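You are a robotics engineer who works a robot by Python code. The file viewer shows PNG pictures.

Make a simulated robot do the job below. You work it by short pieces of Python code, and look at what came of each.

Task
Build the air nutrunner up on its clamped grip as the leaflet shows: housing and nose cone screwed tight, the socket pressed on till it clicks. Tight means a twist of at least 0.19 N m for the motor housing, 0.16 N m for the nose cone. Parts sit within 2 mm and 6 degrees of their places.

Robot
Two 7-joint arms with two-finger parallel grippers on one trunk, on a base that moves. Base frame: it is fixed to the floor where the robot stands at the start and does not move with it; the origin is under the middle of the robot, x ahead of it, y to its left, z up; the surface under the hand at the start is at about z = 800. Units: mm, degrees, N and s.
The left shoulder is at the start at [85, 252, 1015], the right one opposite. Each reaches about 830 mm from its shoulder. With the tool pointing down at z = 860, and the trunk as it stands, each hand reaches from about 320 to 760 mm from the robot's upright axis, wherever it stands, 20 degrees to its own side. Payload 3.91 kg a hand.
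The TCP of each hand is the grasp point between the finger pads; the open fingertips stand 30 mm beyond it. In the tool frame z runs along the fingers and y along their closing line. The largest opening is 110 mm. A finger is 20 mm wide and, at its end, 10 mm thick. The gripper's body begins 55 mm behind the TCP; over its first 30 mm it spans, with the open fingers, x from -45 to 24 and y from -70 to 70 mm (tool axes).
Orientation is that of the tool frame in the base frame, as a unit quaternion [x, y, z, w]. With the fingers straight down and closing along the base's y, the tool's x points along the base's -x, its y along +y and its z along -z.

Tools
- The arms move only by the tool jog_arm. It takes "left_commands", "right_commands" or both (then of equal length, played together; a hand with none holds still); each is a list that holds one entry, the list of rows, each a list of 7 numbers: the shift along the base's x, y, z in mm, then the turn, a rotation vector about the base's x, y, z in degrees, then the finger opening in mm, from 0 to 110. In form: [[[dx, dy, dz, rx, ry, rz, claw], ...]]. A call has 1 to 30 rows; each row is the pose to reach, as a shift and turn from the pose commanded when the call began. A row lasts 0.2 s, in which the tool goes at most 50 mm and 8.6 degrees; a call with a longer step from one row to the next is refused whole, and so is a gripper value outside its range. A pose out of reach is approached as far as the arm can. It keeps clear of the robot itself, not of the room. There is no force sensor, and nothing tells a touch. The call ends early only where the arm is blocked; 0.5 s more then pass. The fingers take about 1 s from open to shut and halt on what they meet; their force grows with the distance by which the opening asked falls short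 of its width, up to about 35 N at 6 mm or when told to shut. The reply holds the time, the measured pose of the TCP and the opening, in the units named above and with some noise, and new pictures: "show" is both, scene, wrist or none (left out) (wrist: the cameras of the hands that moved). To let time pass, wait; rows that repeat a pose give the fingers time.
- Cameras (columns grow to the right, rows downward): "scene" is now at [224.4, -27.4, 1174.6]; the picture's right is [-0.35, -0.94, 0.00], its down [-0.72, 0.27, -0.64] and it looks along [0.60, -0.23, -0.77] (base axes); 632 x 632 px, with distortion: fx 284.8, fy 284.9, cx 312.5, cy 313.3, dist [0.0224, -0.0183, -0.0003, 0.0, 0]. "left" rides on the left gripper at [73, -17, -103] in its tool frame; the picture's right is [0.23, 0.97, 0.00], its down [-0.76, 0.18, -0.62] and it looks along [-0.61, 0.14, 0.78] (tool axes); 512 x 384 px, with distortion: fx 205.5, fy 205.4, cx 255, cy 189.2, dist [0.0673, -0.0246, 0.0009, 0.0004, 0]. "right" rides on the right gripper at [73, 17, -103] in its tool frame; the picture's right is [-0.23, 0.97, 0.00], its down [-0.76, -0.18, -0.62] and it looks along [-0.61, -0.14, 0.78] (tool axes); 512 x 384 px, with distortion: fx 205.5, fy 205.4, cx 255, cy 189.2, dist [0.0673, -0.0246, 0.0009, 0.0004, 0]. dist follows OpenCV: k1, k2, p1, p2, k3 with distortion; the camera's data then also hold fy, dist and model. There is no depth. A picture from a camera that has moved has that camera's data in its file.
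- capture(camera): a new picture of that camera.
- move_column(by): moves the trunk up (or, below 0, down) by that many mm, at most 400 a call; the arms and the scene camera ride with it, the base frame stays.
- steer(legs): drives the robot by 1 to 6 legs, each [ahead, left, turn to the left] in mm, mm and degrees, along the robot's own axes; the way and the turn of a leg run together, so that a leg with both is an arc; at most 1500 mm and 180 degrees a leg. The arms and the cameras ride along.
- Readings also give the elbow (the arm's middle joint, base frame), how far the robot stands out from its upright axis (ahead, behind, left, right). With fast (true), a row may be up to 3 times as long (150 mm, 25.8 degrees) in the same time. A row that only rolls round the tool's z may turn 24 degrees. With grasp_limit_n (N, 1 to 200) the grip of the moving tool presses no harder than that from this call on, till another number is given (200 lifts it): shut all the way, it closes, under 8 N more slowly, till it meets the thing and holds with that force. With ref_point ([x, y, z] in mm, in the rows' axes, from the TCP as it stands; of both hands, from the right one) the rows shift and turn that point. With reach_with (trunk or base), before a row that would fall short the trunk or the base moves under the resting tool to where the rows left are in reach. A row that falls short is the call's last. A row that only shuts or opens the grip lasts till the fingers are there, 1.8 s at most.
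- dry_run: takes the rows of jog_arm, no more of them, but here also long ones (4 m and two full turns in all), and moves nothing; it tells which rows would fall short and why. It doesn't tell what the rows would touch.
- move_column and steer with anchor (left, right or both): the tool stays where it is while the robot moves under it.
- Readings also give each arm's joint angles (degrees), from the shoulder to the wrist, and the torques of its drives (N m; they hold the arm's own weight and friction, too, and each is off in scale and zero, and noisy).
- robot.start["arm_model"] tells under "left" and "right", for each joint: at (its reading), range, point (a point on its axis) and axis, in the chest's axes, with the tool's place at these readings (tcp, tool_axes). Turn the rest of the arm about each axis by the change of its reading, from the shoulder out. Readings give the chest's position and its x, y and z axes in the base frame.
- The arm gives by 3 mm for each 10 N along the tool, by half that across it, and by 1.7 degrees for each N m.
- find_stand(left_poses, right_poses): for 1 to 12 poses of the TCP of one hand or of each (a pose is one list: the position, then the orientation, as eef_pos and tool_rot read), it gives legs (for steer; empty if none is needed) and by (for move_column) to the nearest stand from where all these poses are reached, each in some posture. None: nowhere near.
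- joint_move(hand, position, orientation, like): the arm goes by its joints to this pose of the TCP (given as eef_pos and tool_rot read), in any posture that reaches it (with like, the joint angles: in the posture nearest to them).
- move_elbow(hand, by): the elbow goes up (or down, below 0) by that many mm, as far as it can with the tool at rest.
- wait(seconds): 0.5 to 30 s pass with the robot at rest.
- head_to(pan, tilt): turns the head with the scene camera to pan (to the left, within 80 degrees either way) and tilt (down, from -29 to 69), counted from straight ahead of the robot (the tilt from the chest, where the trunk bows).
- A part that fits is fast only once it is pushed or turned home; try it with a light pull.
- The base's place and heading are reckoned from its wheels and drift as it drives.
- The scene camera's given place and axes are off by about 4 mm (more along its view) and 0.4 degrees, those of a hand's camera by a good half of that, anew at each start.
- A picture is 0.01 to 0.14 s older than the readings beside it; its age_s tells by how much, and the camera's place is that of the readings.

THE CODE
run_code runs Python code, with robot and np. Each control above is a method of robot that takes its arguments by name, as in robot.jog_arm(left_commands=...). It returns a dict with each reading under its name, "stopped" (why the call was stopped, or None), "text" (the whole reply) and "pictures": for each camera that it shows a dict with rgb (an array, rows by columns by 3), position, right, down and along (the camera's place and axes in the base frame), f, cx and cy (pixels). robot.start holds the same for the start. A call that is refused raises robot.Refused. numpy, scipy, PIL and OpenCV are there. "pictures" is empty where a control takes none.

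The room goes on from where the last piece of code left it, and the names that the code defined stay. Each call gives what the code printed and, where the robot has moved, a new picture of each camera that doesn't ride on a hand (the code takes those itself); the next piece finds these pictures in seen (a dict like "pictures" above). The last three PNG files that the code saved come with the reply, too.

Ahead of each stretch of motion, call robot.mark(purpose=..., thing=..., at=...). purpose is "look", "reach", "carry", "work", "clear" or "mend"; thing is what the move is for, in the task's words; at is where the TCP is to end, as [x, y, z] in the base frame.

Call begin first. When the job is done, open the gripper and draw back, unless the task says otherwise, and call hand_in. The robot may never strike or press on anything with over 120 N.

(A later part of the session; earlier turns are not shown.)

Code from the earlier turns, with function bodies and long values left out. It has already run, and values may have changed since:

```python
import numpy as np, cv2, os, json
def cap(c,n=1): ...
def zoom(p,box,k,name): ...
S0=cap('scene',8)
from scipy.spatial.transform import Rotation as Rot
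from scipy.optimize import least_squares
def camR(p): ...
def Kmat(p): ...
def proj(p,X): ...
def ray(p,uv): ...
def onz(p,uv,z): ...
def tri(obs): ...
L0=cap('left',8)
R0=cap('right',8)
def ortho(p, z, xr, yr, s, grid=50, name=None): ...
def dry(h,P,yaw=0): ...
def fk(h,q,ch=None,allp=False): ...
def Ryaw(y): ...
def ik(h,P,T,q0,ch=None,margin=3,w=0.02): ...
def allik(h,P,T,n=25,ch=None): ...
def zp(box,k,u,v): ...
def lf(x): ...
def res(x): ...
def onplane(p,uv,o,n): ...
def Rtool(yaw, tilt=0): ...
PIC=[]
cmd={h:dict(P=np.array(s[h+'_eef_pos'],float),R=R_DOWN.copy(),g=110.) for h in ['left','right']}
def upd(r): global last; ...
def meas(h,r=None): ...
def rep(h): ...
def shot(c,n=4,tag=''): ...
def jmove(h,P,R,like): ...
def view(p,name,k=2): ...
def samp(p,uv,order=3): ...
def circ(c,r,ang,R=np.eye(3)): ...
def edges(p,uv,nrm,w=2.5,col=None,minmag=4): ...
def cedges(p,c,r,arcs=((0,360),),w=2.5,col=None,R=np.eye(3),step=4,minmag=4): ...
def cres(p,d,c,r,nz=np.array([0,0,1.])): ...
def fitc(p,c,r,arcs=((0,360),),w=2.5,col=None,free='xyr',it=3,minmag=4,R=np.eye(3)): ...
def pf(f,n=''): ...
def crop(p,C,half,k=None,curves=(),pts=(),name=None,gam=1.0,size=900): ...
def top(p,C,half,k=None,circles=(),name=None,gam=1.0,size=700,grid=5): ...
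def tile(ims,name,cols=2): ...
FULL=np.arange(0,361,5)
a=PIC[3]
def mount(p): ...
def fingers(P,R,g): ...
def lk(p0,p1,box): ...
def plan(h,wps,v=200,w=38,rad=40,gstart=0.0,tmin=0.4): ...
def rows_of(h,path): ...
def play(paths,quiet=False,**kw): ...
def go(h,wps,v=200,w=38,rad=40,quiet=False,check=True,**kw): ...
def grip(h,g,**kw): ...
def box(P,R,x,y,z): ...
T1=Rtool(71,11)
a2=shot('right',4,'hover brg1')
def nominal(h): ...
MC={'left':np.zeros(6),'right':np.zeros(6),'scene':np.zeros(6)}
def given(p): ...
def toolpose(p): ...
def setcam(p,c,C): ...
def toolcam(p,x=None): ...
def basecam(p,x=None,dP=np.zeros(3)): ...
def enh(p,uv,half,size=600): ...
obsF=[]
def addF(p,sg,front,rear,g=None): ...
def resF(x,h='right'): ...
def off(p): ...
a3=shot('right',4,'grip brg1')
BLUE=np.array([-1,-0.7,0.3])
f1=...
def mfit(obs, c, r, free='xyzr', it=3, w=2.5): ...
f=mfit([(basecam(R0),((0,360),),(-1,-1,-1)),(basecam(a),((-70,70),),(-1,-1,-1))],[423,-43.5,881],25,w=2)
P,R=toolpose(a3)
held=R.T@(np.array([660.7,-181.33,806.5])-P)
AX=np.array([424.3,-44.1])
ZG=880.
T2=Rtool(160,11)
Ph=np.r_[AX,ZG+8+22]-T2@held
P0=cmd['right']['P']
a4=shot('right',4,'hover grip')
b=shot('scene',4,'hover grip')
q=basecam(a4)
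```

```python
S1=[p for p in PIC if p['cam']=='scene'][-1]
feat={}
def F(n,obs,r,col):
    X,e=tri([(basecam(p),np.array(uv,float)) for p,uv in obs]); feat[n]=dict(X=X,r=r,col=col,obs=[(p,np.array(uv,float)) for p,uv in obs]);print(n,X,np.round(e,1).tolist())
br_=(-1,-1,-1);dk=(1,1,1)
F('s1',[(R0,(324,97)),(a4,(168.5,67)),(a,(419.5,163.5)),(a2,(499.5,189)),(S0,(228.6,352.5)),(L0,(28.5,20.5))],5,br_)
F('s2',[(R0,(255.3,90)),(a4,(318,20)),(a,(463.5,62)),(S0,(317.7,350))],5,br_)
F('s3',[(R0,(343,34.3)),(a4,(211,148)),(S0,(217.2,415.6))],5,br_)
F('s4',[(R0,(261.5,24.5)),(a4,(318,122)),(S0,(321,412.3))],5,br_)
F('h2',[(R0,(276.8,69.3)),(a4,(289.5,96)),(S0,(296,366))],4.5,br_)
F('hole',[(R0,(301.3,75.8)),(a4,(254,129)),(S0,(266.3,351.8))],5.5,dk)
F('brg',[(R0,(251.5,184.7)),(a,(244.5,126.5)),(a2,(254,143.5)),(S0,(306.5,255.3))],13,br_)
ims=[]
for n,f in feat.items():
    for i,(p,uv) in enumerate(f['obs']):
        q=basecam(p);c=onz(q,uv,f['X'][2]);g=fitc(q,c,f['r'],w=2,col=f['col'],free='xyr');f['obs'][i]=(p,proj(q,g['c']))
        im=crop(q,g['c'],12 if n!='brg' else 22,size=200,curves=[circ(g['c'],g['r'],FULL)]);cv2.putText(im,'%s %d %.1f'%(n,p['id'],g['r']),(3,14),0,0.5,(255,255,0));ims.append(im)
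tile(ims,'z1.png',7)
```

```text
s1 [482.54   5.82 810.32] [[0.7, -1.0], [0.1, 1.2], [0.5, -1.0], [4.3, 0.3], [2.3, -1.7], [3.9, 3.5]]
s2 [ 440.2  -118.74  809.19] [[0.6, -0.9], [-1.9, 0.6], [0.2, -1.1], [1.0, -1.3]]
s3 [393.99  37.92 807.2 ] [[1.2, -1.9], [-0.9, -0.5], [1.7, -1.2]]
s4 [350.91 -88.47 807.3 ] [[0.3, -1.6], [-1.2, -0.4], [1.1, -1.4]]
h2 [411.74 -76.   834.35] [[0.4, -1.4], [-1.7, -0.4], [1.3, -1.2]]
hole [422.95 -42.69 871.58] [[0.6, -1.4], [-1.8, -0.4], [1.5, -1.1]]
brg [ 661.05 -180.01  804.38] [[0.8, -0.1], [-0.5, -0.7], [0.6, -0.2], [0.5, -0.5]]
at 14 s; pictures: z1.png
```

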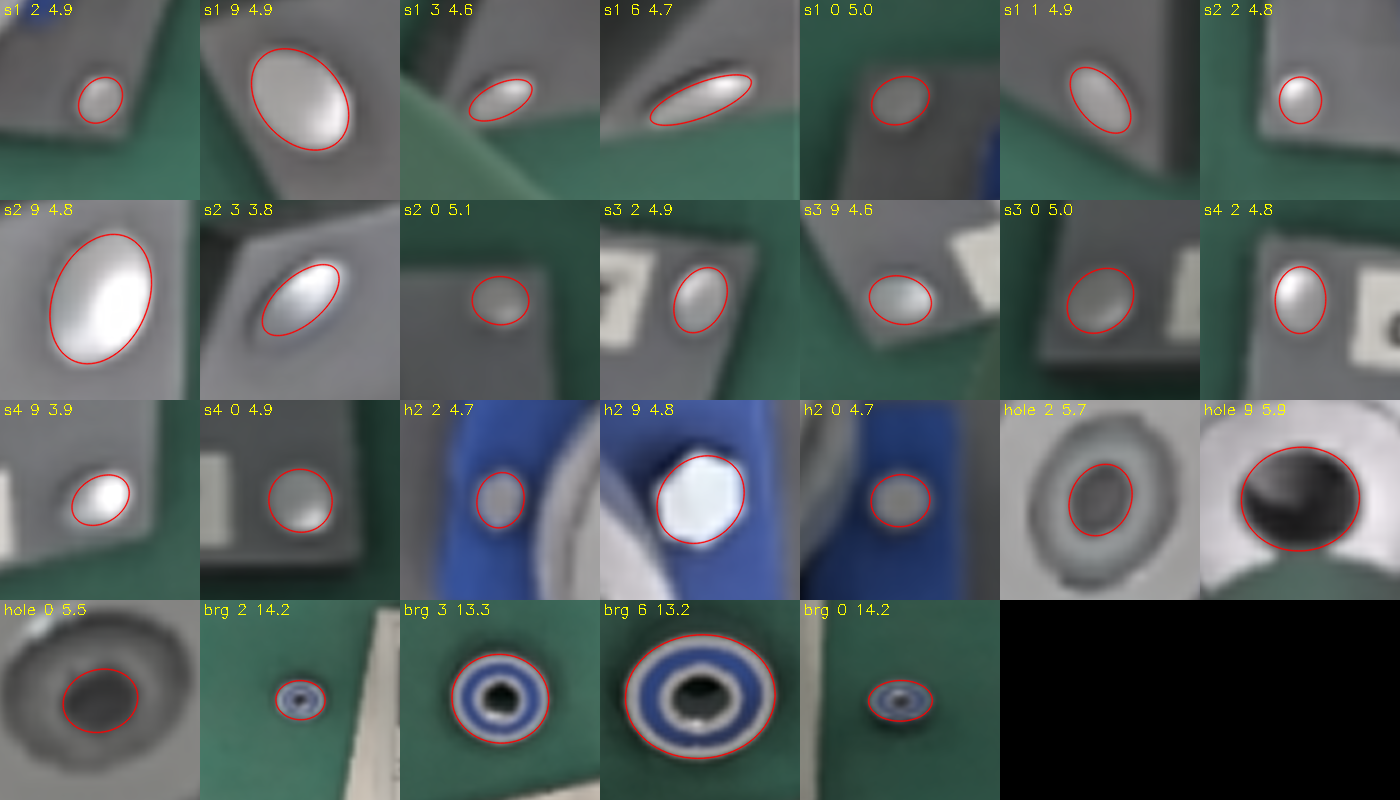

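```python
def refine(n,w=2,half=None,arcs=((0,360),)):
    f=feat[n];out=[]
    for i,(p,uv) in enumerate(f['obs']):
        q=basecam(p);c=onz(q,uv,f['X'][2]);g=fitc(q,c,f['r'],w=w,col=f['col'],free='xyr',arcs=arcs);f['obs'][i]=(p,proj(q,g['c']))
        im=crop(q,g['c'],half or 20,size=200,gam=0.7,curves=[circ(g['c'],g['r'],FULL)]);cv2.putText(im,'%s %d %.1f'%(n,p['id'],g['r']),(3,14),0,0.5,(255,255,0));out.append(im)
    return out
F('green',[(R0,(476.4,77)),(L0,(196.8,85)),(S0,(30.4,390)),(a4,(7,172))],5.5,dk)
F('sock',[(R0,(450,47.6)),(L0,(154,32.3)),(S0,(74,413.5)),(a4,(85.7,183.3))],5.5,dk)
F('pl1',[(R0,(324.7,123.3)),(L0,(42.3,60)),(S0,(222.5,326.3))],2.7,dk)
F('nose',[(R0,(140,26.4)),(S0,(462,381))],6.3,dk)
F('brass',[(R0,(93,172.6)),(S0,(496,250.3))],24,(-1,-0.5,0.5))
F('cyl',[(R0,(232.3,125.4)),(S0,(342,306.7)),(a,(421.5,36))],17,dk)
F('red',[(R0,(204.3,190.3)),(S0,(365.2,244.3))],24,(-1,0.5,0.5))
ims=[]
for n in['green','sock','pl1','nose','brass','cyl','red']: ims+=refine(n,half=35 if n=='cyl' else 18)
tile(ims,'z1.png',7)
def BA(sp=0.6,sr=0.08,verbose=True):
    names=list(feat);pics=sorted({p['id'] for f in feat.values() for p,_ in f['obs']});pi={k:i for i,k in enumerate(pics)}
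    cams=['right','left','scene']
    def un(x): return {c:x[6*i:6*i+6] for i,c in enumerate(cams)},x[18:20],x[20:20+3*len(names)].reshape(-1,3),x[20+3*len(names):].reshape(-1,6)
    def camof(p,mc,d):
        q=basecam(p,mc[p['cam']],d[pi[p['id']],:3]);return setcam(q,q['position'],camR(q)@Rot.from_rotvec(d[pi[p['id']],3:],degrees=True).as_matrix().T)
    def res(x,parts=False):
        mc,fp,X,d=un(x);cs={k:camof(PIC[k],mc,d) for k in pics}
        e=np.array([proj(cs[p['id']],X[i])-uv for i,n in enumerate(names) for p,uv in feat[n]['obs']])
        if parts: return e
        rr=[e.ravel()/0.2,resF(np.r_[mc['right'],fp])/0.3]
        if any(p['cam']=='left' for p,_,_,_ in obsF): rr.append(resF(np.r_[mc['left'],fp],'left')/0.3)
        return np.concatenate(rr+[mc['right']/[2,2,2,.25,.25,.25],mc['left']/[2,2,2,.25,.25,.25],mc['scene']/[3,3,6,.4,.4,.4],[fp[0]/1.5,(fp[1]-10)/0.5],(d/[sp,sp,sp,sr,sr,sr]).ravel()])
    x0=np.concatenate([MC[c] for c in cams]+[[0.7,9.5]]+[feat[n]['X'] for n in names]+[np.zeros(6*len(pics))])
    o=least_squares(res,x0,loss='soft_l1',f_scale=2,max_nfev=25);mc,fp,X,d=un(o.x)
    sd=np.sqrt(np.diag(np.linalg.inv(o.jac.T@o.jac)));smc,_,sX,_=un(sd)
    for c in cams: MC[c]=mc[c].copy();print(c,mc[c],'sd',smc[c])
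    print('finger',fp)
    e=res(o.x,True);k=0
    for i,n in enumerate(names):
        feat[n]['X']=X[i].copy();m=len(feat[n]['obs'])
        if verbose: print(n,X[i],'sd',sX[i].round(1),np.round(np.linalg.norm(e[k:k+m],axis=1),2))
        k+=m
    for k in pics: PIC[k]['d']=d[pi[k]].copy();print(k,PIC[k]['cam'],d[pi[k]], (PIC[k]['eef'][0]-toolpose(PIC[k])[0]) if PIC[k]['cam']!='scene' else '')
BA()
```

```text
green [509.17 258.55 819.96] [[1.6, -1.6], [0.9, 1.7], [4.3, -1.8], [1.5, 1.6]]
sock [449.3  194.82 828.13] [[1.9, -2.0], [1.4, 1.7], [4.0, -2.4], [0.8, 1.1]]
pl1 [532.65   6.69 813.16] [[1.1, -1.4], [0.9, 0.8], [1.8, -1.4]]
nose [ 314.23 -265.58  836.66] [[-0.4, -0.2], [-0.4, -0.0]]
brass [ 536.22 -547.09  805.06] [[0.1, 0.0], [0.1, -0.0]]
cyl [ 486.81 -177.44  832.88] [[0.2, -0.5], [0.6, -0.4], [-1.1, 1.2]]
red [ 652.22 -309.11  802.34] [[0.4, 0.1], [0.5, 0.0]]
right [-1.55 -0.93  1.32 -0.09  0.    0.06] sd [0.42 0.27 0.5  0.07 0.11 0.08]
left [-2.88  1.17  0.93 -0.17 -0.22 -0.05] sd [1.72 1.57 1.57 0.18 0.23 0.13]
scene [ 0.64 -3.41  4.3   0.07 -0.19  0.01] sd [0.94 1.28 1.03 0.16 0.12 0.13]
finger [0.84 9.53]
s1 [484.07   5.2  810.44] sd [0.5 0.6 0.9] [0.1  0.07 0.22 0.05 0.05 0.  ]
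s2 [ 441.33 -119.78  810.49] sd [0.5 0.5 0.8] [0.01 0.15 0.27 0.34]
s3 [395.31  35.38 810.2 ] sd [0.6 0.6 0.9] [0.1  0.12 0.05]
s4 [352.76 -89.8  810.09] sd [0.5 0.5 0.9] [0.17 0.45 0.3 ]
h2 [412.86 -77.03 836.9 ] sd [0.5 0.5 0.8] [0.08 0.06 0.11]
hole [424.03 -44.13 874.39] sd [0.5 0.5 0.7] [0.11 0.04 0.14]
brg [ 660.27 -181.03  807.23] sd [0.6 0.6 1.1] [0.14 0.03 0.02 0.03]
green [511.85 258.96 818.48] sd [0.7 1.1 1. ] [0.05 0.06 0.04 0.01]
sock [453.12 195.53 826.83] sd [0.7 0.9 0.9] [0.03 0.1  0.01 0.09]
pl1 [537.57   6.18 808.93] sd [0.6 0.6 1. ] [0.1  0.04 0.04]
nose [ 315.56 -262.91  844.77] sd [0.6 0.9 1.5] [0.13 0.12]
brass [ 536.69 -545.27  808.23] sd [1.8 3.4 2.8] [0.06 0.06]
cyl [ 488.41 -178.63  835.32] sd [0.4 0.5 0.8] [0.01 0.32 0.1 ]
red [ 647.13 -306.12  810.12] sd [2.4 1.7 2.6] [0.16 0.13]
0 scene [ 0.1  -0.07  0.04 -0.    0.   -0.  ] 
1 left [ 0.21  0.1  -0.08  0.02 -0.02  0.01] [ 0.46  2.51 -1.32]
2 right [ 0.01 -0.24  0.61 -0.02 -0.04  0.05] [ 0.11 -0.04  1.72]
3 right [-0.   -0.13 -0.61 -0.06 -0.01 -0.04] [ 0.63 -1.34  0.3 ]
6 right [-0.61  0.09  0.51  0.05  0.05  0.03] [0.11 0.01 0.33]
9 right [ 0.23  0.24 -0.46  0.01 -0.04  0.  ] [ 0.29 -0.63  1.17]
at 14 s; pictures: z1.png
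```

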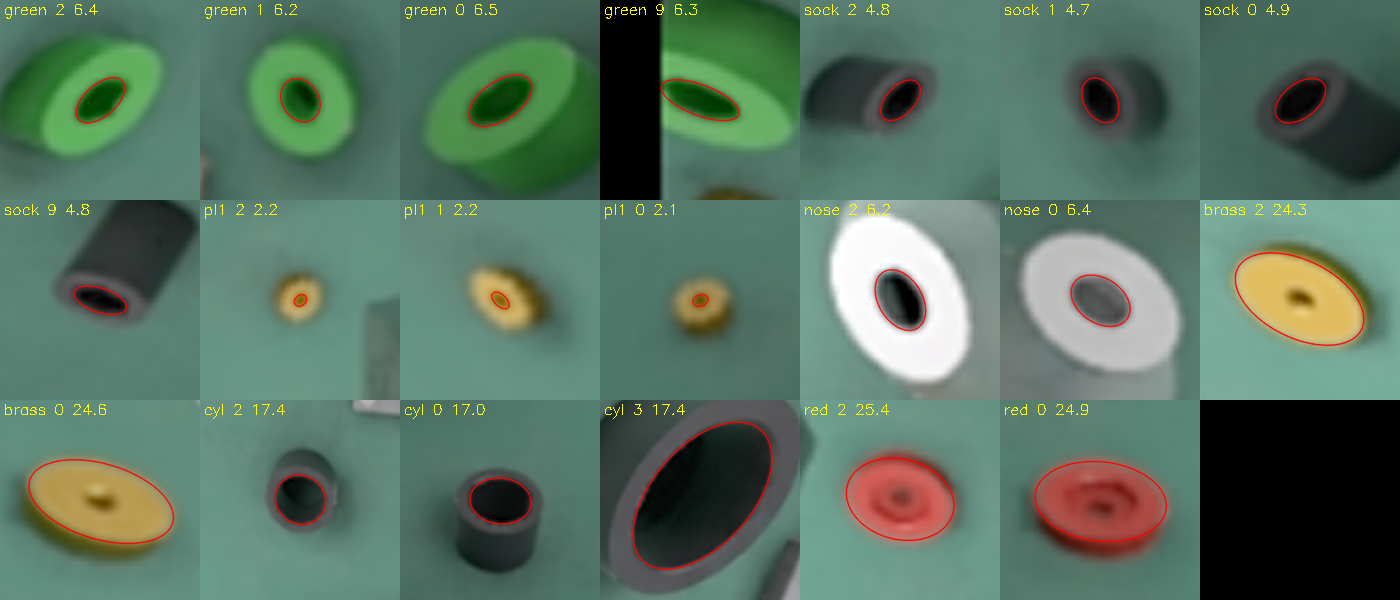

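```python
def bacam(p):
    d=p.get('d',np.zeros(6));q=basecam(p,None,d[:3]);return setcam(q,q['position'],camR(q)@Rot.from_rotvec(d[3:],degrees=True).as_matrix().T)
q=bacam(a4);P,R=toolpose(a4);P=P+a4['d'][:3]
c0=P+R@held;print(c0)
f1=fitc(q,c0,10.77,w=1.5,col=-BLUE,free='xyz');pf(f1)
f2=fitc(q,c0,7.26,w=1.5,col=BLUE,free='xyr');pf(f2)
f3=fitc(q,c0,10.77,w=1.5,col=-BLUE,free='xyr');pf(f3)
fh=fitc(q,feat['hole']['X'],5.9,w=1.5,col=dk);pf(fh,'hole')
for z in(878,879,880):
    pf(fitc(q,np.r_[fh['c'][:2],z],14.3,w=1.5,col=dk,arcs=((-110,-60),(40,100))),'pocket rim')
    pf(fitc(q,np.r_[fh['c'][:2],z],24,w=2,col=br_,arcs=((-80,110),)),'top')
crop(q,np.r_[AX,ZG+10],45,size=1000,name='z2.png',curves=[circ(f3['c'],13,FULL),circ(f3['c']-[0,0,8],13,FULL),circ(fh['c'],13.4,FULL),circ(fh['c']+[0,0,4],14.3,FULL),circ(fh['c']+[0,0,4],24,FULL)]);
```

```text
[423.35 -43.81 908.82]
 c [424.21 -44.19 909.81] r 10.77 rms 0.09 med 0.06 n 90
 c [423.5  -43.81 908.82] r 7.29 rms 0.09 med 0.05 n 73
 c [423.46 -43.77 908.82] r 10.87 rms 0.09 med 0.06 n 90
hole c [424.03 -44.1  874.39] r 5.79 rms 0.34 med 0.22 n 90
pocket rim c [423.98 -43.95 878.  ] r 14.47 rms 0.09 med 0.07 n 28
top c [423.32 -43.91 878.  ] r 24.73 rms 0.50 med 0.18 n 42
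pocket rim c [424.57 -44.28 879.  ] r 14.37 rms 0.09 med 0.07 n 28
top c [424.15 -44.04 879.  ] r 24.29 rms 0.43 med 0.17 n 38
pocket rim c [425.16 -44.61 880.  ] r 14.27 rms 0.08 med 0.07 n 28
top c [424.87 -44.3  880.  ] r 23.99 rms 0.33 med 0.10 n 36
at 14 s; pictures: z2.png
```

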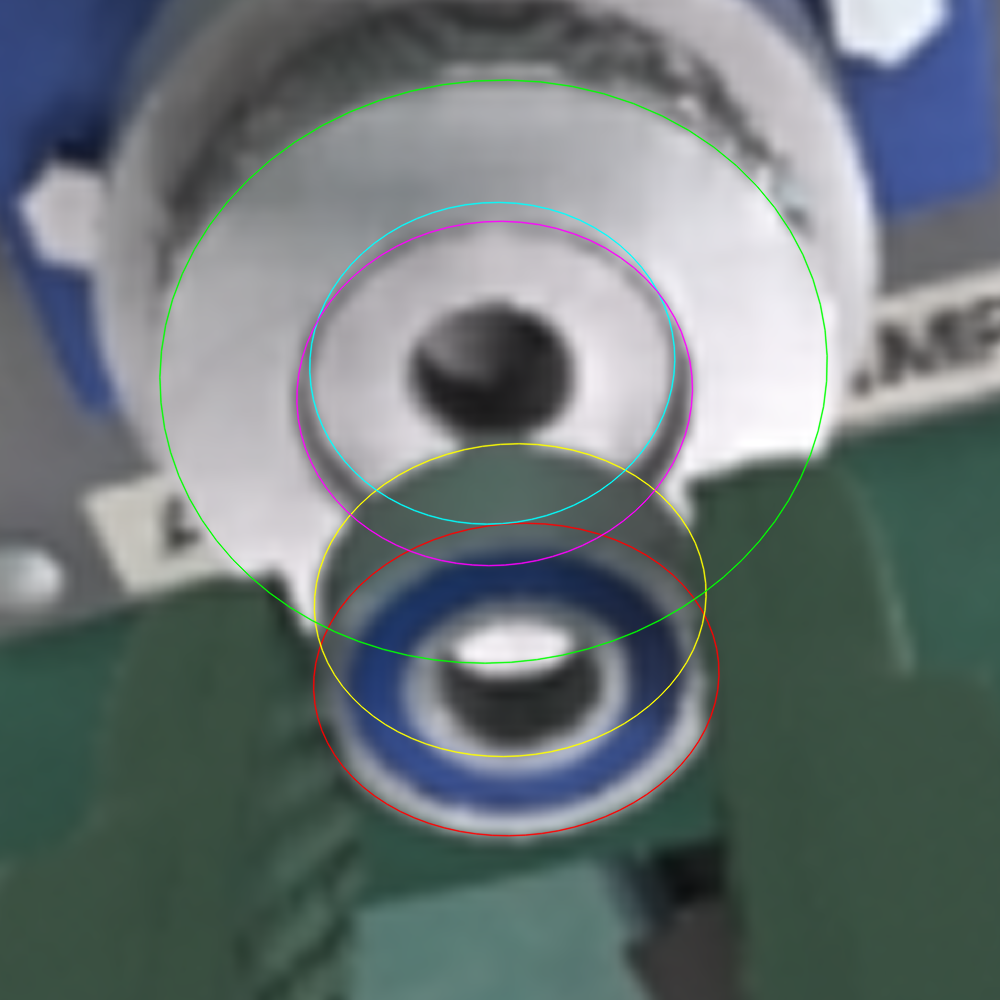

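```python
sb=basecam(b)
g1=fitc(sb,[423.8,-44,909.3],10.77,w=1.5,col=-BLUE);pf(g1,'scene')
m=mfit([(q,((0,360),),-BLUE),(sb,((0,360),),-BLUE)],[423.8,-44,909.3],10.77,w=1.5);pf(m,'both')
AX=np.array([424.05,-44.1]);ZG=878.3
Cb=m['c'];held=R.T@(Cb-P);print(held)
d=np.r_[AX,ZG+8+2]-Cb;print(d)
go('right',[(cmd['right']['P']+d,None)],v=50)
a5=shot('right',4,'low grip');b=shot('scene',4,'low grip');print(off(a5),off(a4))
def regist(p,names,verbose=True):
    """shift of the camera from known landmarks seen in this picture"""
    q=basecam(p);ob=[]
    for n in names:
        f=feat[n]
        try: g=fitc(q,f['X'],f['r'],w=2.5,col=f['col'],free='xyr')
        except Exception as e: continue
        if g['n']>70 and abs(g['r']-f['r'])<1.2 and np.linalg.norm(g['c']-f['X'])<3: ob.append((n,f['X'],proj(q,g['c'])))
    def rs(d):
        p['d']=d;c=bacam(p);return np.concatenate([(proj(c,X)-uv)/0.15 for n,X,uv in ob]+[d/[.7,.7,.7,.08,.08,.08]])
    o=least_squares(rs,np.zeros(6),loss='soft_l1',f_scale=2);p['d']=o.x
    if verbose: print('regist',p['cam'],o.x,{n:round(float(np.linalg.norm(o.fun[2*i:2*i+2])*0.15),2) for i,(n,_,_) in enumerate(ob)})
    return bacam(p)
q=regist(a5,['s1','s2','s3','s4','h2','sock','green'])
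sb=regist(b,['s1','s2','s3','s4','h2','sock','green','nose','cyl'])
P,R=toolpose(a5);P=P+a5['d'][:3];print('predicted',P+R@held)
m=mfit([(q,((0,360),),-BLUE),(sb,((0,360),),-BLUE)],P+R@held,10.77,w=1.5);pf(m,'both')
tile([crop(c,np.r_[AX,ZG+4],h,size=800,curves=[circ(m['c'],13,FULL),circ(np.r_[AX,ZG],24.3,FULL)]) for c,h in((q,45),(sb,28))],'z1.png')
```

```text
scene c [423.65 -43.79 909.3 ] r 10.50 rms 0.08 med 0.06 n 90
both c [423.74 -43.9  909.18] r 10.74 rms 0.20 med 0.19 n 180
[-0.41 -0.08 26.78]
[  0.31  -0.2  -20.88]
NOTE ["right joints allow a turn about the tool's z of: [70.0, -280.0]"]
right t 15.5 pos [429.8 -46.2 915.8] err [-0.35  0.15  0.1 ] rot err [ 0.09  0.29 -0.02] open 24.0 stopped None
   q [132.1, 23.5, -83.5, 105.6, -70.0, 94.6, 104.1] tau [17.17, 0.77, 8.14, -2.08, 0.3, 0.31, -0.02] chest [69.3, -0.5, 1027.0] [-3.2, 0.6, 0.3]
[ 0.56  0.2  -1.65] [-1.03  0.08 -0.75]
regist right [-0.8  -0.78  0.33  0.02  0.02 -0.02] {'s1': 0.04, 's2': 0.12, 's3': 0.1, 'h2': 0.09, 'sock': 0.08}
regist scene [ 0.11 -0.43 -0.15  0.04  0.01  0.02] {'s1': 0.1, 's2': 0.3, 's3': 0.09, 's4': 0.32, 'h2': 0.09, 'sock': 0.06, 'green': 0.05, 'nose': 0.04, 'cyl': 0.32}
predicted [424.62 -45.02 888.19]
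both c [424.46 -45.   888.21] r 10.77 rms 0.21 med 0.14 n 180
at 16 s; pictures: scene, z1.png
```

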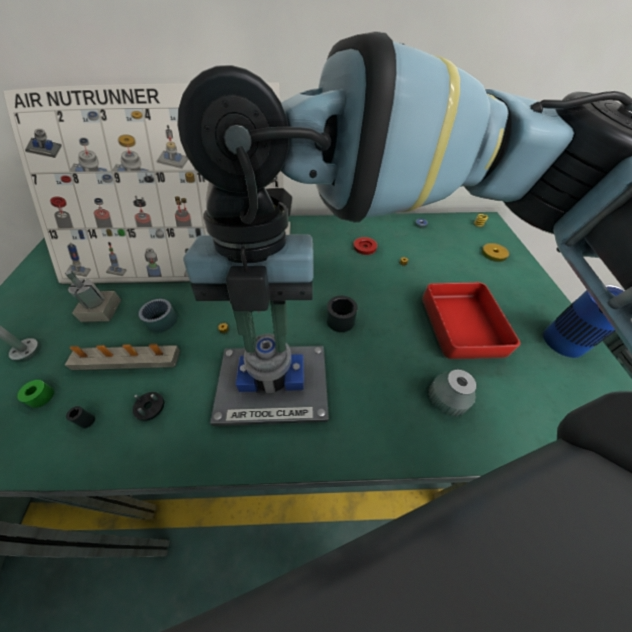

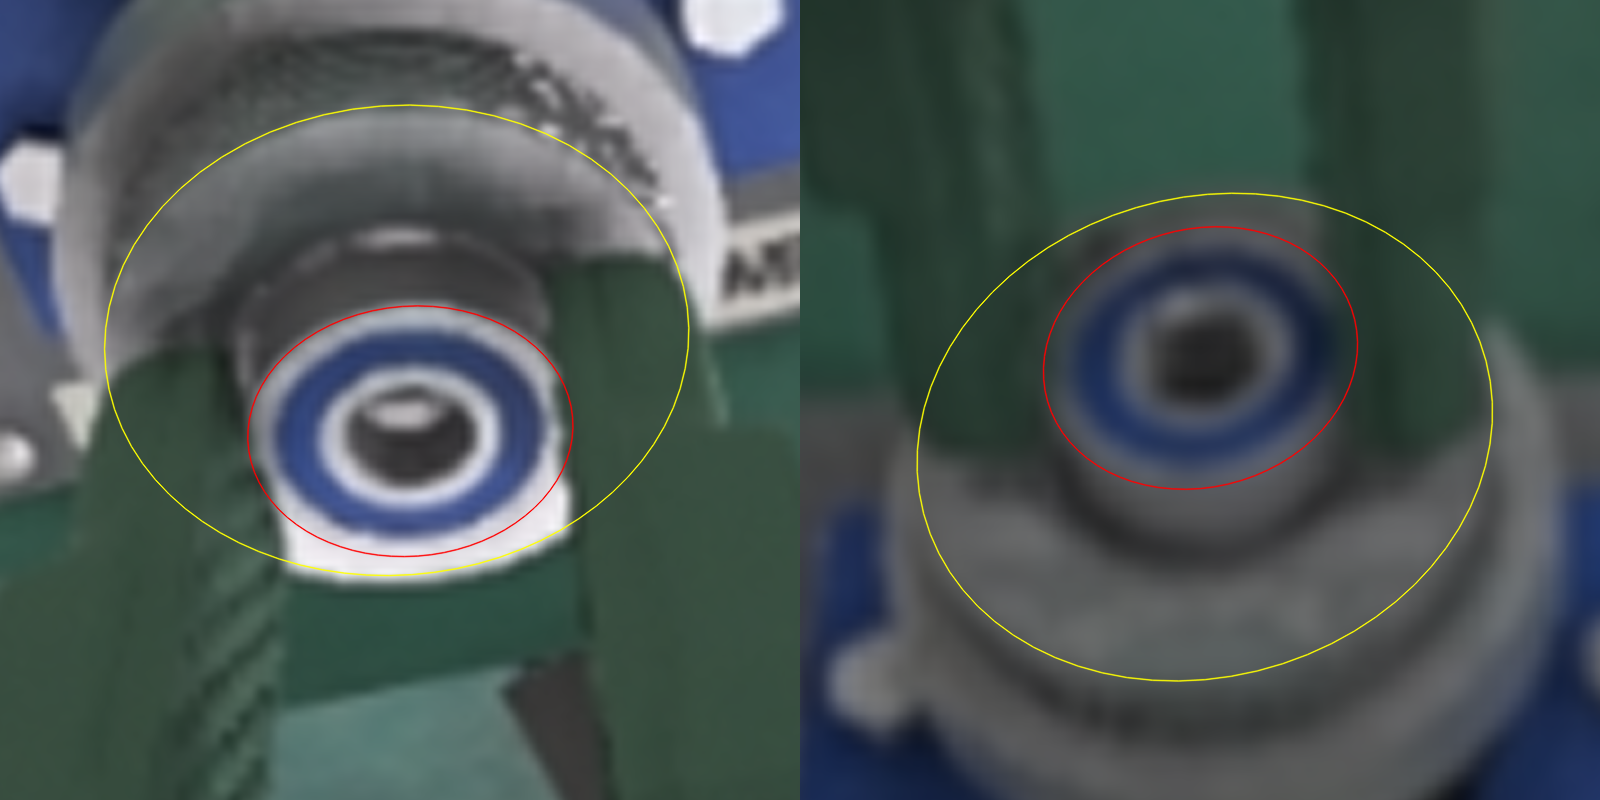

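```python
d=np.r_[AX,883.5]-m['c'];P0=cmd['right']['P'].copy()
go('right',[(P0+[d[0],d[1],-1.0],None),(P0+d,None)],v=8,rad=0.5)
a6=shot('right',4,'in pocket');b=shot('scene',4);print(off(a6))
q=regist(a6,['s1','s2','s3','s4','h2','sock','green'])
sb=regist(b,['s1','s2','s3','s4','h2','sock','green','nose','cyl'])
P,R=toolpose(a6);P=P+a6['d'][:3];print('predicted',P+R@held)
m=mfit([(q,((0,360),),-BLUE),(sb,((0,360),),-BLUE)],P+R@held,10.77,w=1.5);pf(m,'both')
tile([crop(c,np.r_[AX,ZG+4],h,size=800,curves=[circ(m['c'],13,FULL)]) for c,h in((q,45),(sb,28))],'z1.png')
```

```text
NOTE ["right joints allow a turn about the tool's z of: [70.0, -280.0]"]
right t 16.8 pos [430.1 -44.8 911.7] err [0.36 0.65 0.71] rot err [ 0.09  0.29 -0.02] open 24.0 stopped None
   q [131.8, 23.3, -83.8, 105.7, -70.4, 94.3, 104.2] tau [16.48, 1.74, 7.77, -1.57, 0.16, 0.15, -0.02] chest [69.3, -0.4, 1027.0] [-3.2, 0.6, 0.3]
[-0.37  0.41 -0.52]
regist right [ 0.02 -0.5   0.02 -0.02 -0.03 -0.15] {'s1': 0.11, 's2': 0.14, 's3': 0.27, 'h2': 0.08, 'sock': 0.11}
regist scene [ 0.13 -0.51 -0.13  0.04  0.    0.02] {'s1': 0.1, 's2': 0.25, 's3': 0.09, 's4': 0.27, 'h2': 0.1, 'sock': 0.08, 'green': 0.07, 'nose': 0.07, 'cyl': 0.34}
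predicted [424.09 -43.59 884.31]
both c [424.12 -43.44 884.22] r 10.76 rms 0.19 med 0.15 n 180
at 17 s; pictures: scene, z1.png
```

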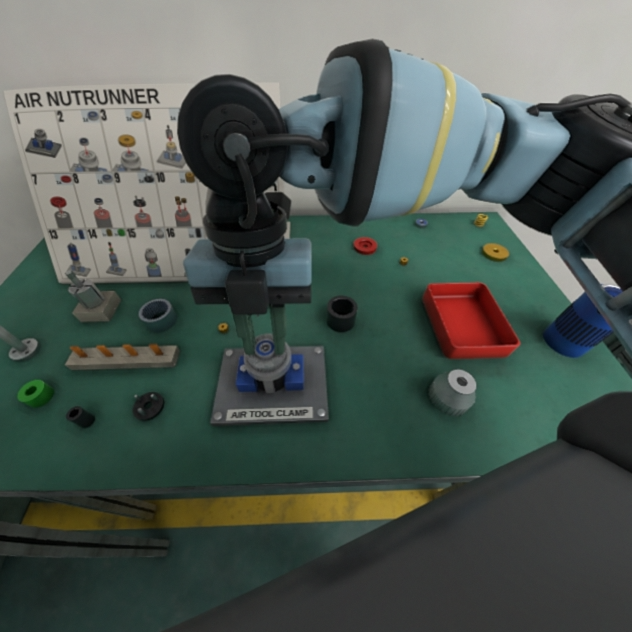

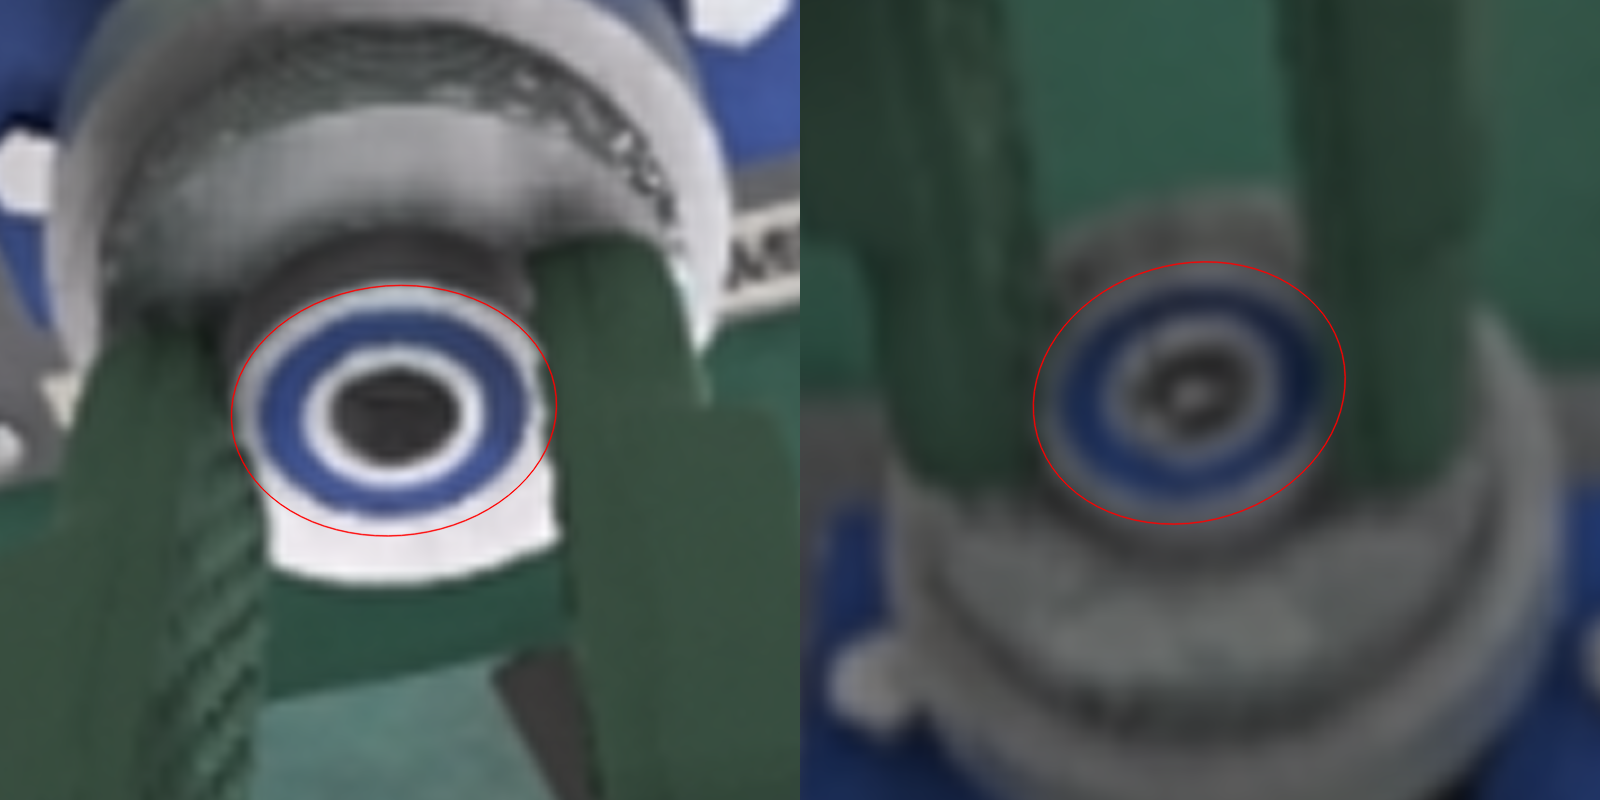

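```python
robot.mark(purpose='clear',thing='first bearing',at=(cmd['right']['P']+[0,0,8]).round(1).tolist())
P0=cmd['right']['P'].copy()
play({'right':[(P0,T2,34),(P0+[0,0,2],T2,40),(P0+[0,0,8],T2,44)]})
a7=shot('right',4,'released');b=shot('scene',4)
LM=['s1','s2','s3','s4','h2','sock','green','nose','cyl']
q=regist(a7,LM);sb=regist(b,LM)
m=mfit([(q,((0,360),),-BLUE),(sb,((0,360),),-BLUE)],np.r_[AX,882.5],10.77,w=2);pf(m,'both')
tile([crop(c,np.r_[AX,ZG+4],h,size=800,curves=[circ(m['c'],13,FULL)]) for c,h in((q,45),(sb,28))],'z1.png')
```

```text
NOTE ["right joints allow a turn about the tool's z of: [70.0, -280.0]"]
right t 18.0 pos [428.1 -46.  919.1] err [-1.64 -0.55  0.11] rot err [-0.09 -0.15  0.11] open 44.0 stopped None
   q [132.5, 23.2, -83.3, 105.6, -69.9, 94.8, 104.5] tau [16.95, 0.82, 7.89, -2.17, 0.26, 0.3, -0.02] chest [69.3, -0.4, 1027.0] [-3.2, 0.6, 0.3]
regist right [ 0.78 -0.3   0.55 -0.03 -0.03 -0.04] {'s1': 0.11, 's2': 0.13, 'h2': 0.1, 'sock': 0.03}
regist scene [ 0.1  -0.55 -0.1   0.04  0.    0.03] {'s1': 0.05, 's2': 0.31, 's3': 0.09, 's4': 0.27, 'h2': 0.08, 'sock': 0.07, 'green': 0.06, 'nose': 0.07, 'cyl': 0.33}
both c [424.28 -43.59 882.92] r 10.74 rms 0.16 med 0.13 n 180
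at 18 s; pictures: scene, z1.png
```

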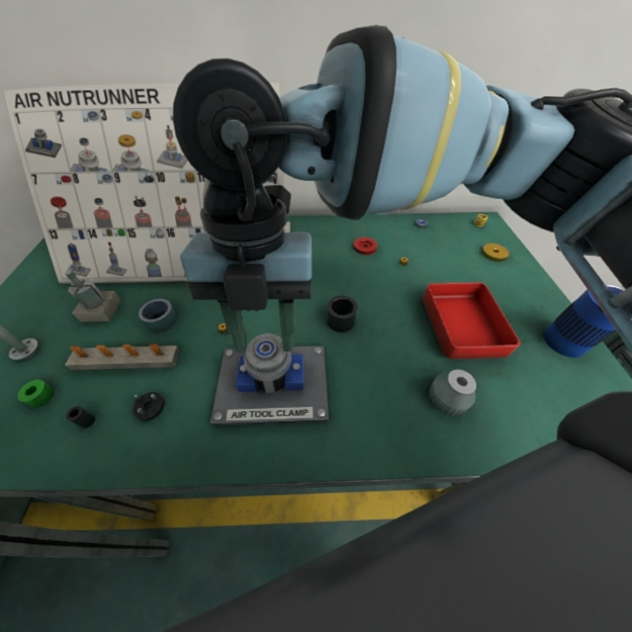

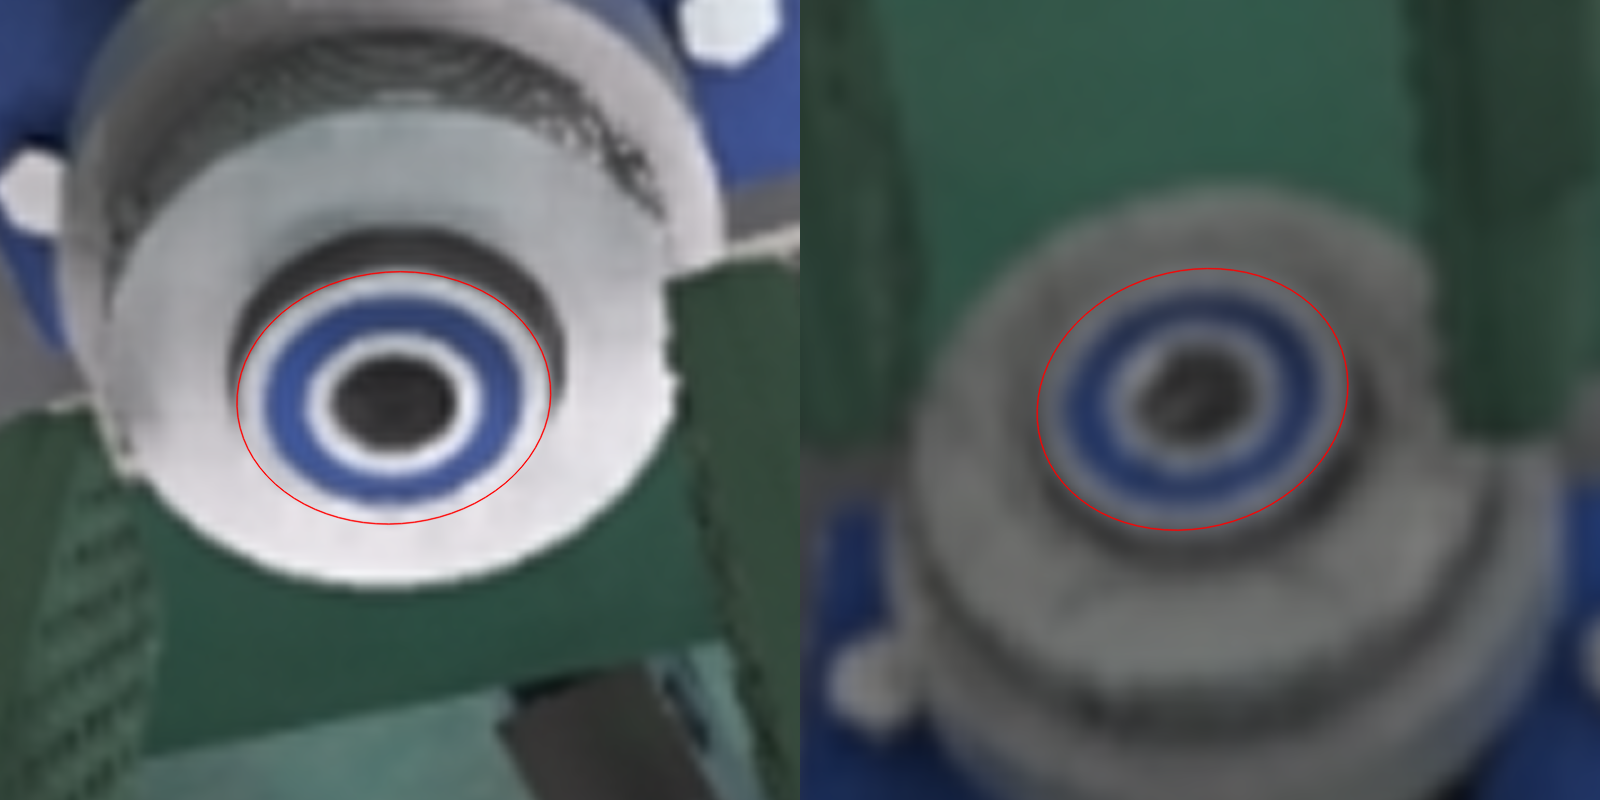

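```python
feat['brgA']=dict(X=m['c'].copy(),r=10.77,col=-BLUE,obs=[(a7,proj(q,fitc(q,m['c'],10.77,col=-BLUE,w=1.5)['c'])),(b,proj(sb,fitc(sb,m['c'],10.77,col=-BLUE,w=1.5)['c']))])
def addobs(p,names):
    q=bacam(p)
    for n in names:
        f=feat[n]
        if any(o[0] is p for o in f['obs']): continue
        try: g=fitc(q,f['X'],f['r'],w=2,col=f['col'],free='xyr')
        except Exception: continue
        if g['n']>75 and abs(g['r']-f['r'])<1.0 and np.linalg.norm(g['c']-f['X'])<2.5: f['obs'].append((p,proj(q,g['c'])))
addobs(a7,LM);addobs(b,LM)
Y160=Ryaw(160)
robot.mark(purpose='reach',thing='brass end plate',at=[537,-545,833])
P0=cmd['right']['P'].copy()
go('right',[(P0+[5,-10,35],T2,66),([525,-500,915],Y160),([537,-545,860],Y160)],v=250,rad=60)
a8=shot('right',4,'hover brass')
view(a8,'z1.png')
q=basecam(a8)
crop(q,feat['brass']['X'],50,size=900,name='z2.png',curves=[circ(feat['brass']['X'],24,FULL)]);
```

```text
NOTE ["right joints allow a turn about the tool's z of: [140.0, -200.0]"]
right t 21.1 pos [ 536.3 -545.3  861.2] err [-0.7 -0.3  1.2] rot err [-0.07  0.25  0.08] open 65.8 stopped None
   q [123.5, 69.2, -82.3, 76.4, -92.0, 96.3, 26.9] tau [13.61, 2.18, 7.55, -0.5, -0.11, 0.18, -0.08] chest [68.7, -0.1, 1028.6] [-3.2, 0.6, 0.3]
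at 21 s; pictures: scene, z1.png, z2.png
```

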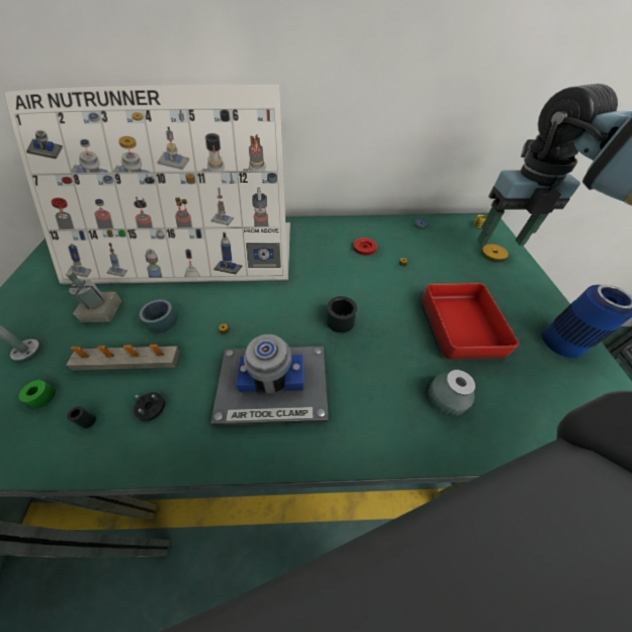

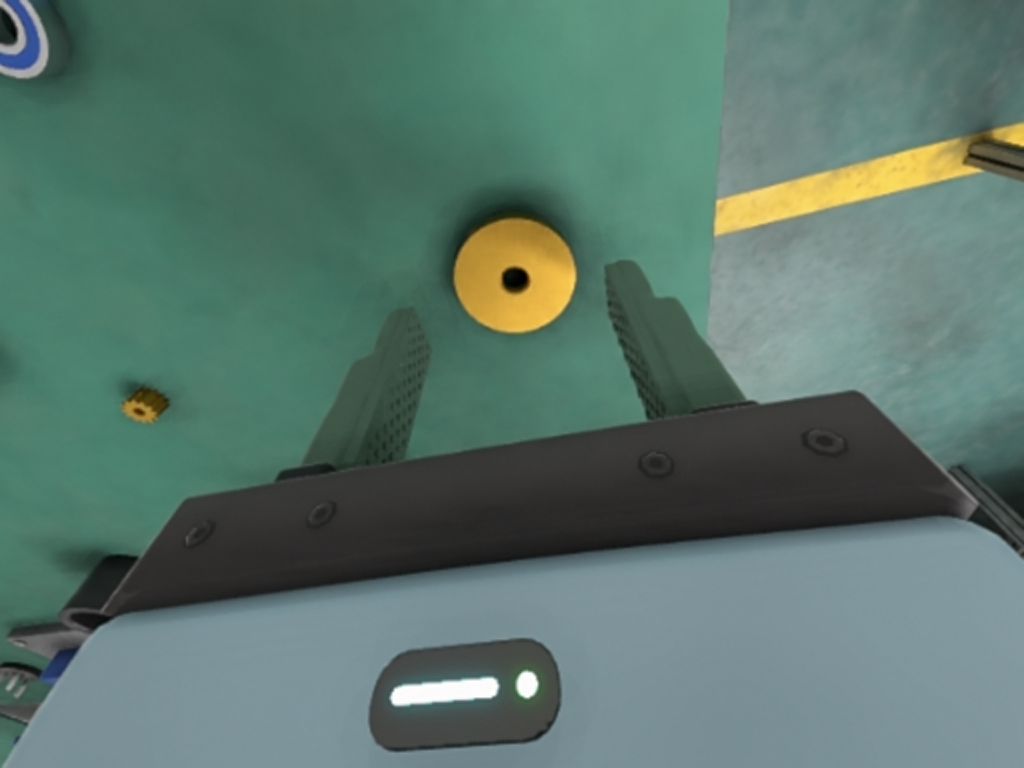

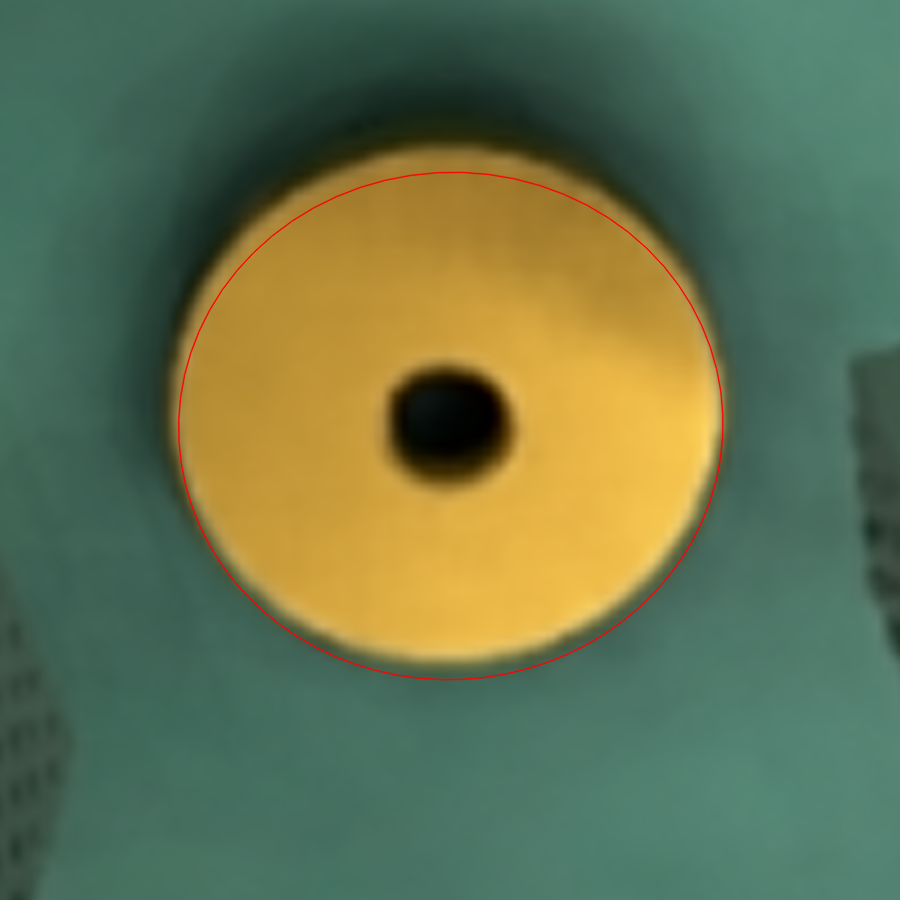

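```python
g=fitc(q,feat['brass']['X']+[2,0,0],24,w=3,col=feat['brass']['col']);pf(g)
feat['brass']['obs'].append((a8,proj(q,g['c'])))
F('pl2',[(a8,(70,205.7)),(S0,(403.8,259.6))],2.7,dk)
F('brg2',[(a8,(0.5,12)),(S0,(421.3,222))],13,br_);del feat['brg2']
ims=refine('pl2',half=15);tile(ims,'z1.png',2)
BA()
q=bacam(a8);g=fitc(q,feat['brass']['X'],24,w=2,col=feat['brass']['col']);pf(g)
pf(fitc(q,feat['brass']['X'],5.7,w=2,col=dk),'hole')
```

```text
c [ 538.53 -546.04  808.23] r 23.91 rms 0.07 med 0.05 n 90
pl2 [ 578.18 -355.56  807.77] [[0.7, 0.0], [-0.2, -0.2]]
brg2 [ 679.93 -466.54  805.33] [[1.0, 0.4], [-0.1, -0.2]]
right [-1.63 -1.03  1.29 -0.11  0.04  0.02] sd [0.39 0.23 0.43 0.06 0.11 0.07]
left [-2.49  1.38  0.86 -0.18 -0.18 -0.11] sd [1.63 1.53 1.55 0.17 0.22 0.12]
scene [ 1.08 -3.65  4.5   0.14 -0.12  0.08] sd [0.76 1.16 0.82 0.15 0.09 0.1 ]
finger [0.83 9.53]
s1 [483.77   5.43 810.16] sd [0.4 0.5 0.8] [0.1  0.04 0.29 0.05 0.04 0.01 0.1  0.07]
s2 [ 441.27 -119.57  810.49] sd [0.4 0.4 0.7] [0.05 0.13 0.46 0.24 0.09 0.21]
s3 [394.99  35.49 809.98] sd [0.5 0.5 0.8] [0.08 0.14 0.04 0.05]
s4 [352.62 -89.64 809.86] sd [0.5 0.4 0.8] [0.1  0.55 0.18 0.17]
h2 [412.66 -76.88 836.8 ] sd [0.4 0.4 0.7] [0.1  0.07 0.08 0.04 0.07]
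hole [423.83 -44.01 874.29] sd [0.4 0.4 0.7] [0.11 0.05 0.15]
brg [ 660.48 -180.61  806.57] sd [0.5 0.5 1. ] [0.13 0.03 0.02 0.03]
green [511.29 259.39 818.17] sd [0.7 1.  0.9] [0.05 0.08 0.03 0.01 0.05]
sock [452.62 195.79 826.6 ] sd [0.6 0.8 0.8] [0.04 0.1  0.02 0.09 0.02 0.05]
pl1 [537.29   6.49 808.65] sd [0.5 0.5 0.9] [0.08 0.03 0.03]
nose [ 315.65 -262.92  844.75] sd [0.5 0.8 1.3] [0.16 0.09 0.05]
brass [ 537.71 -545.93  807.02] sd [0.6 0.6 0.9] [0.12 0.09 0.01]
cyl [ 488.31 -178.52  835.13] sd [0.4 0.4 0.7] [0.08 0.23 0.14 0.23]
red [ 647.62 -305.88  809.32] sd [2.2 1.5 2.4] [0.17 0.14]
brgA [424.07 -43.47 882.8 ] sd [0.4 0.4 0.7] [0.02 0.03]
pl2 [ 578.75 -355.74  808.17] sd [0.6 0.7 0.8] [0.02 0.05]
0 scene [ 0.06  0.12  0.09 -0.02  0.   -0.01] 
1 left [ 0.19  0.12 -0.08  0.02 -0.02  0.01] [ 0.46  2.51 -1.32]
2 right [ 0.03 -0.19  0.49 -0.02 -0.04  0.09] [ 0.11 -0.04  1.72]
3 right [ 0.02 -0.03 -0.62 -0.05 -0.01 -0.04] [ 0.63 -1.34  0.3 ]
6 right [-0.63  0.12  0.47  0.05  0.04  0.03] [0.11 0.01 0.33]
9 right [ 0.03  0.4  -0.64  0.02 -0.03  0.02] [ 0.29 -0.63  1.17]
15 right [ 0.53 -0.19  0.33 -0.01 -0.03 -0.03] [-0.43 -0.94  1.85]
16 scene [ 0.04 -0.21 -0.04  0.01  0.    0.01] 
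17 right [-0.31 -0.13 -0.07 -0.01  0.01  0.02] [-1.23 -1.17  2.62]
 c [ 537.72 -545.93  807.02] r 24.09 rms 0.07 med 0.05 n 90
hole c [ 537.76 -546.33  807.02] r 5.54 rms 0.18 med 0.12 n 90
at 21 s; pictures: z1.png
```

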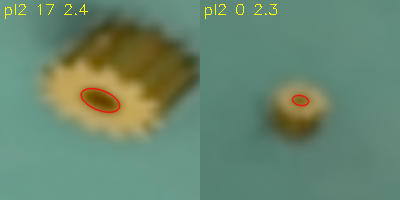

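```python
def tpose(p):
    P,R=toolpose(p);d=p.get('d',np.zeros(6));return P+d[:3],Rot.from_rotvec(d[3:],degrees=True).as_matrix()@R
def toff(p): return tpose(p)[0]-p['cmd']['P']
AX=feat['hole']['X'][:2].copy();ZG=878.3
C=feat['brass']['X'].copy()
Pg=C+[0,0,-5.5+30]-toff(a8)
go('right',[(Pg,Y160,58)],v=70,quiet=True)
grip('right',0,grasp_limit_n=20)
a9=shot('right',4,'grip brass');q=basecam(a9)
g=fitc(q,C,24.08,w=2.5,col=feat['brass']['col'],arcs=((-70,30),(110,210)),free='xyz');pf(g)
gh=fitc(q,C,5.6,w=2.5,col=dk,free='xyr');pf(gh)
P,R=tpose(a9);held=R.T@(g['c']-P);print(held,toff(a9))
crop(q,C,50,size=900,name='z2.png',curves=[circ(g['c'],24,FULL)]);
```

```text
NOTE ["right joints allow a turn about the tool's z of: [140.0, -190.0]"]
NOTE ["right joints allow a turn about the tool's z of: [140.0, -190.0]"]
right t 23.4 pos [ 536.8 -546.8  832.4] err [-0.69 -0.12 -0.61] rot err [-0.19  0.27  0.08] open 47.1 stopped None
   q [120.4, 69.3, -82.8, 76.1, -92.3, 92.8, 26.6] tau [14.0, 1.93, 7.51, -0.66, -0.08, 0.29, 0.01] chest [68.8, -0.1, 1028.6] [-3.2, 0.6, 0.3]
 c [ 536.63 -546.41  808.44] r 24.08 rms 0.06 med 0.04 n 50
 c [ 535.79 -546.08  807.02] r 5.82 rms 0.17 med 0.07 n 90
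[-0.62 -0.04 24.12] [-0.21  0.05 -0.45]
at 23 s; pictures: scene, z2.png
```

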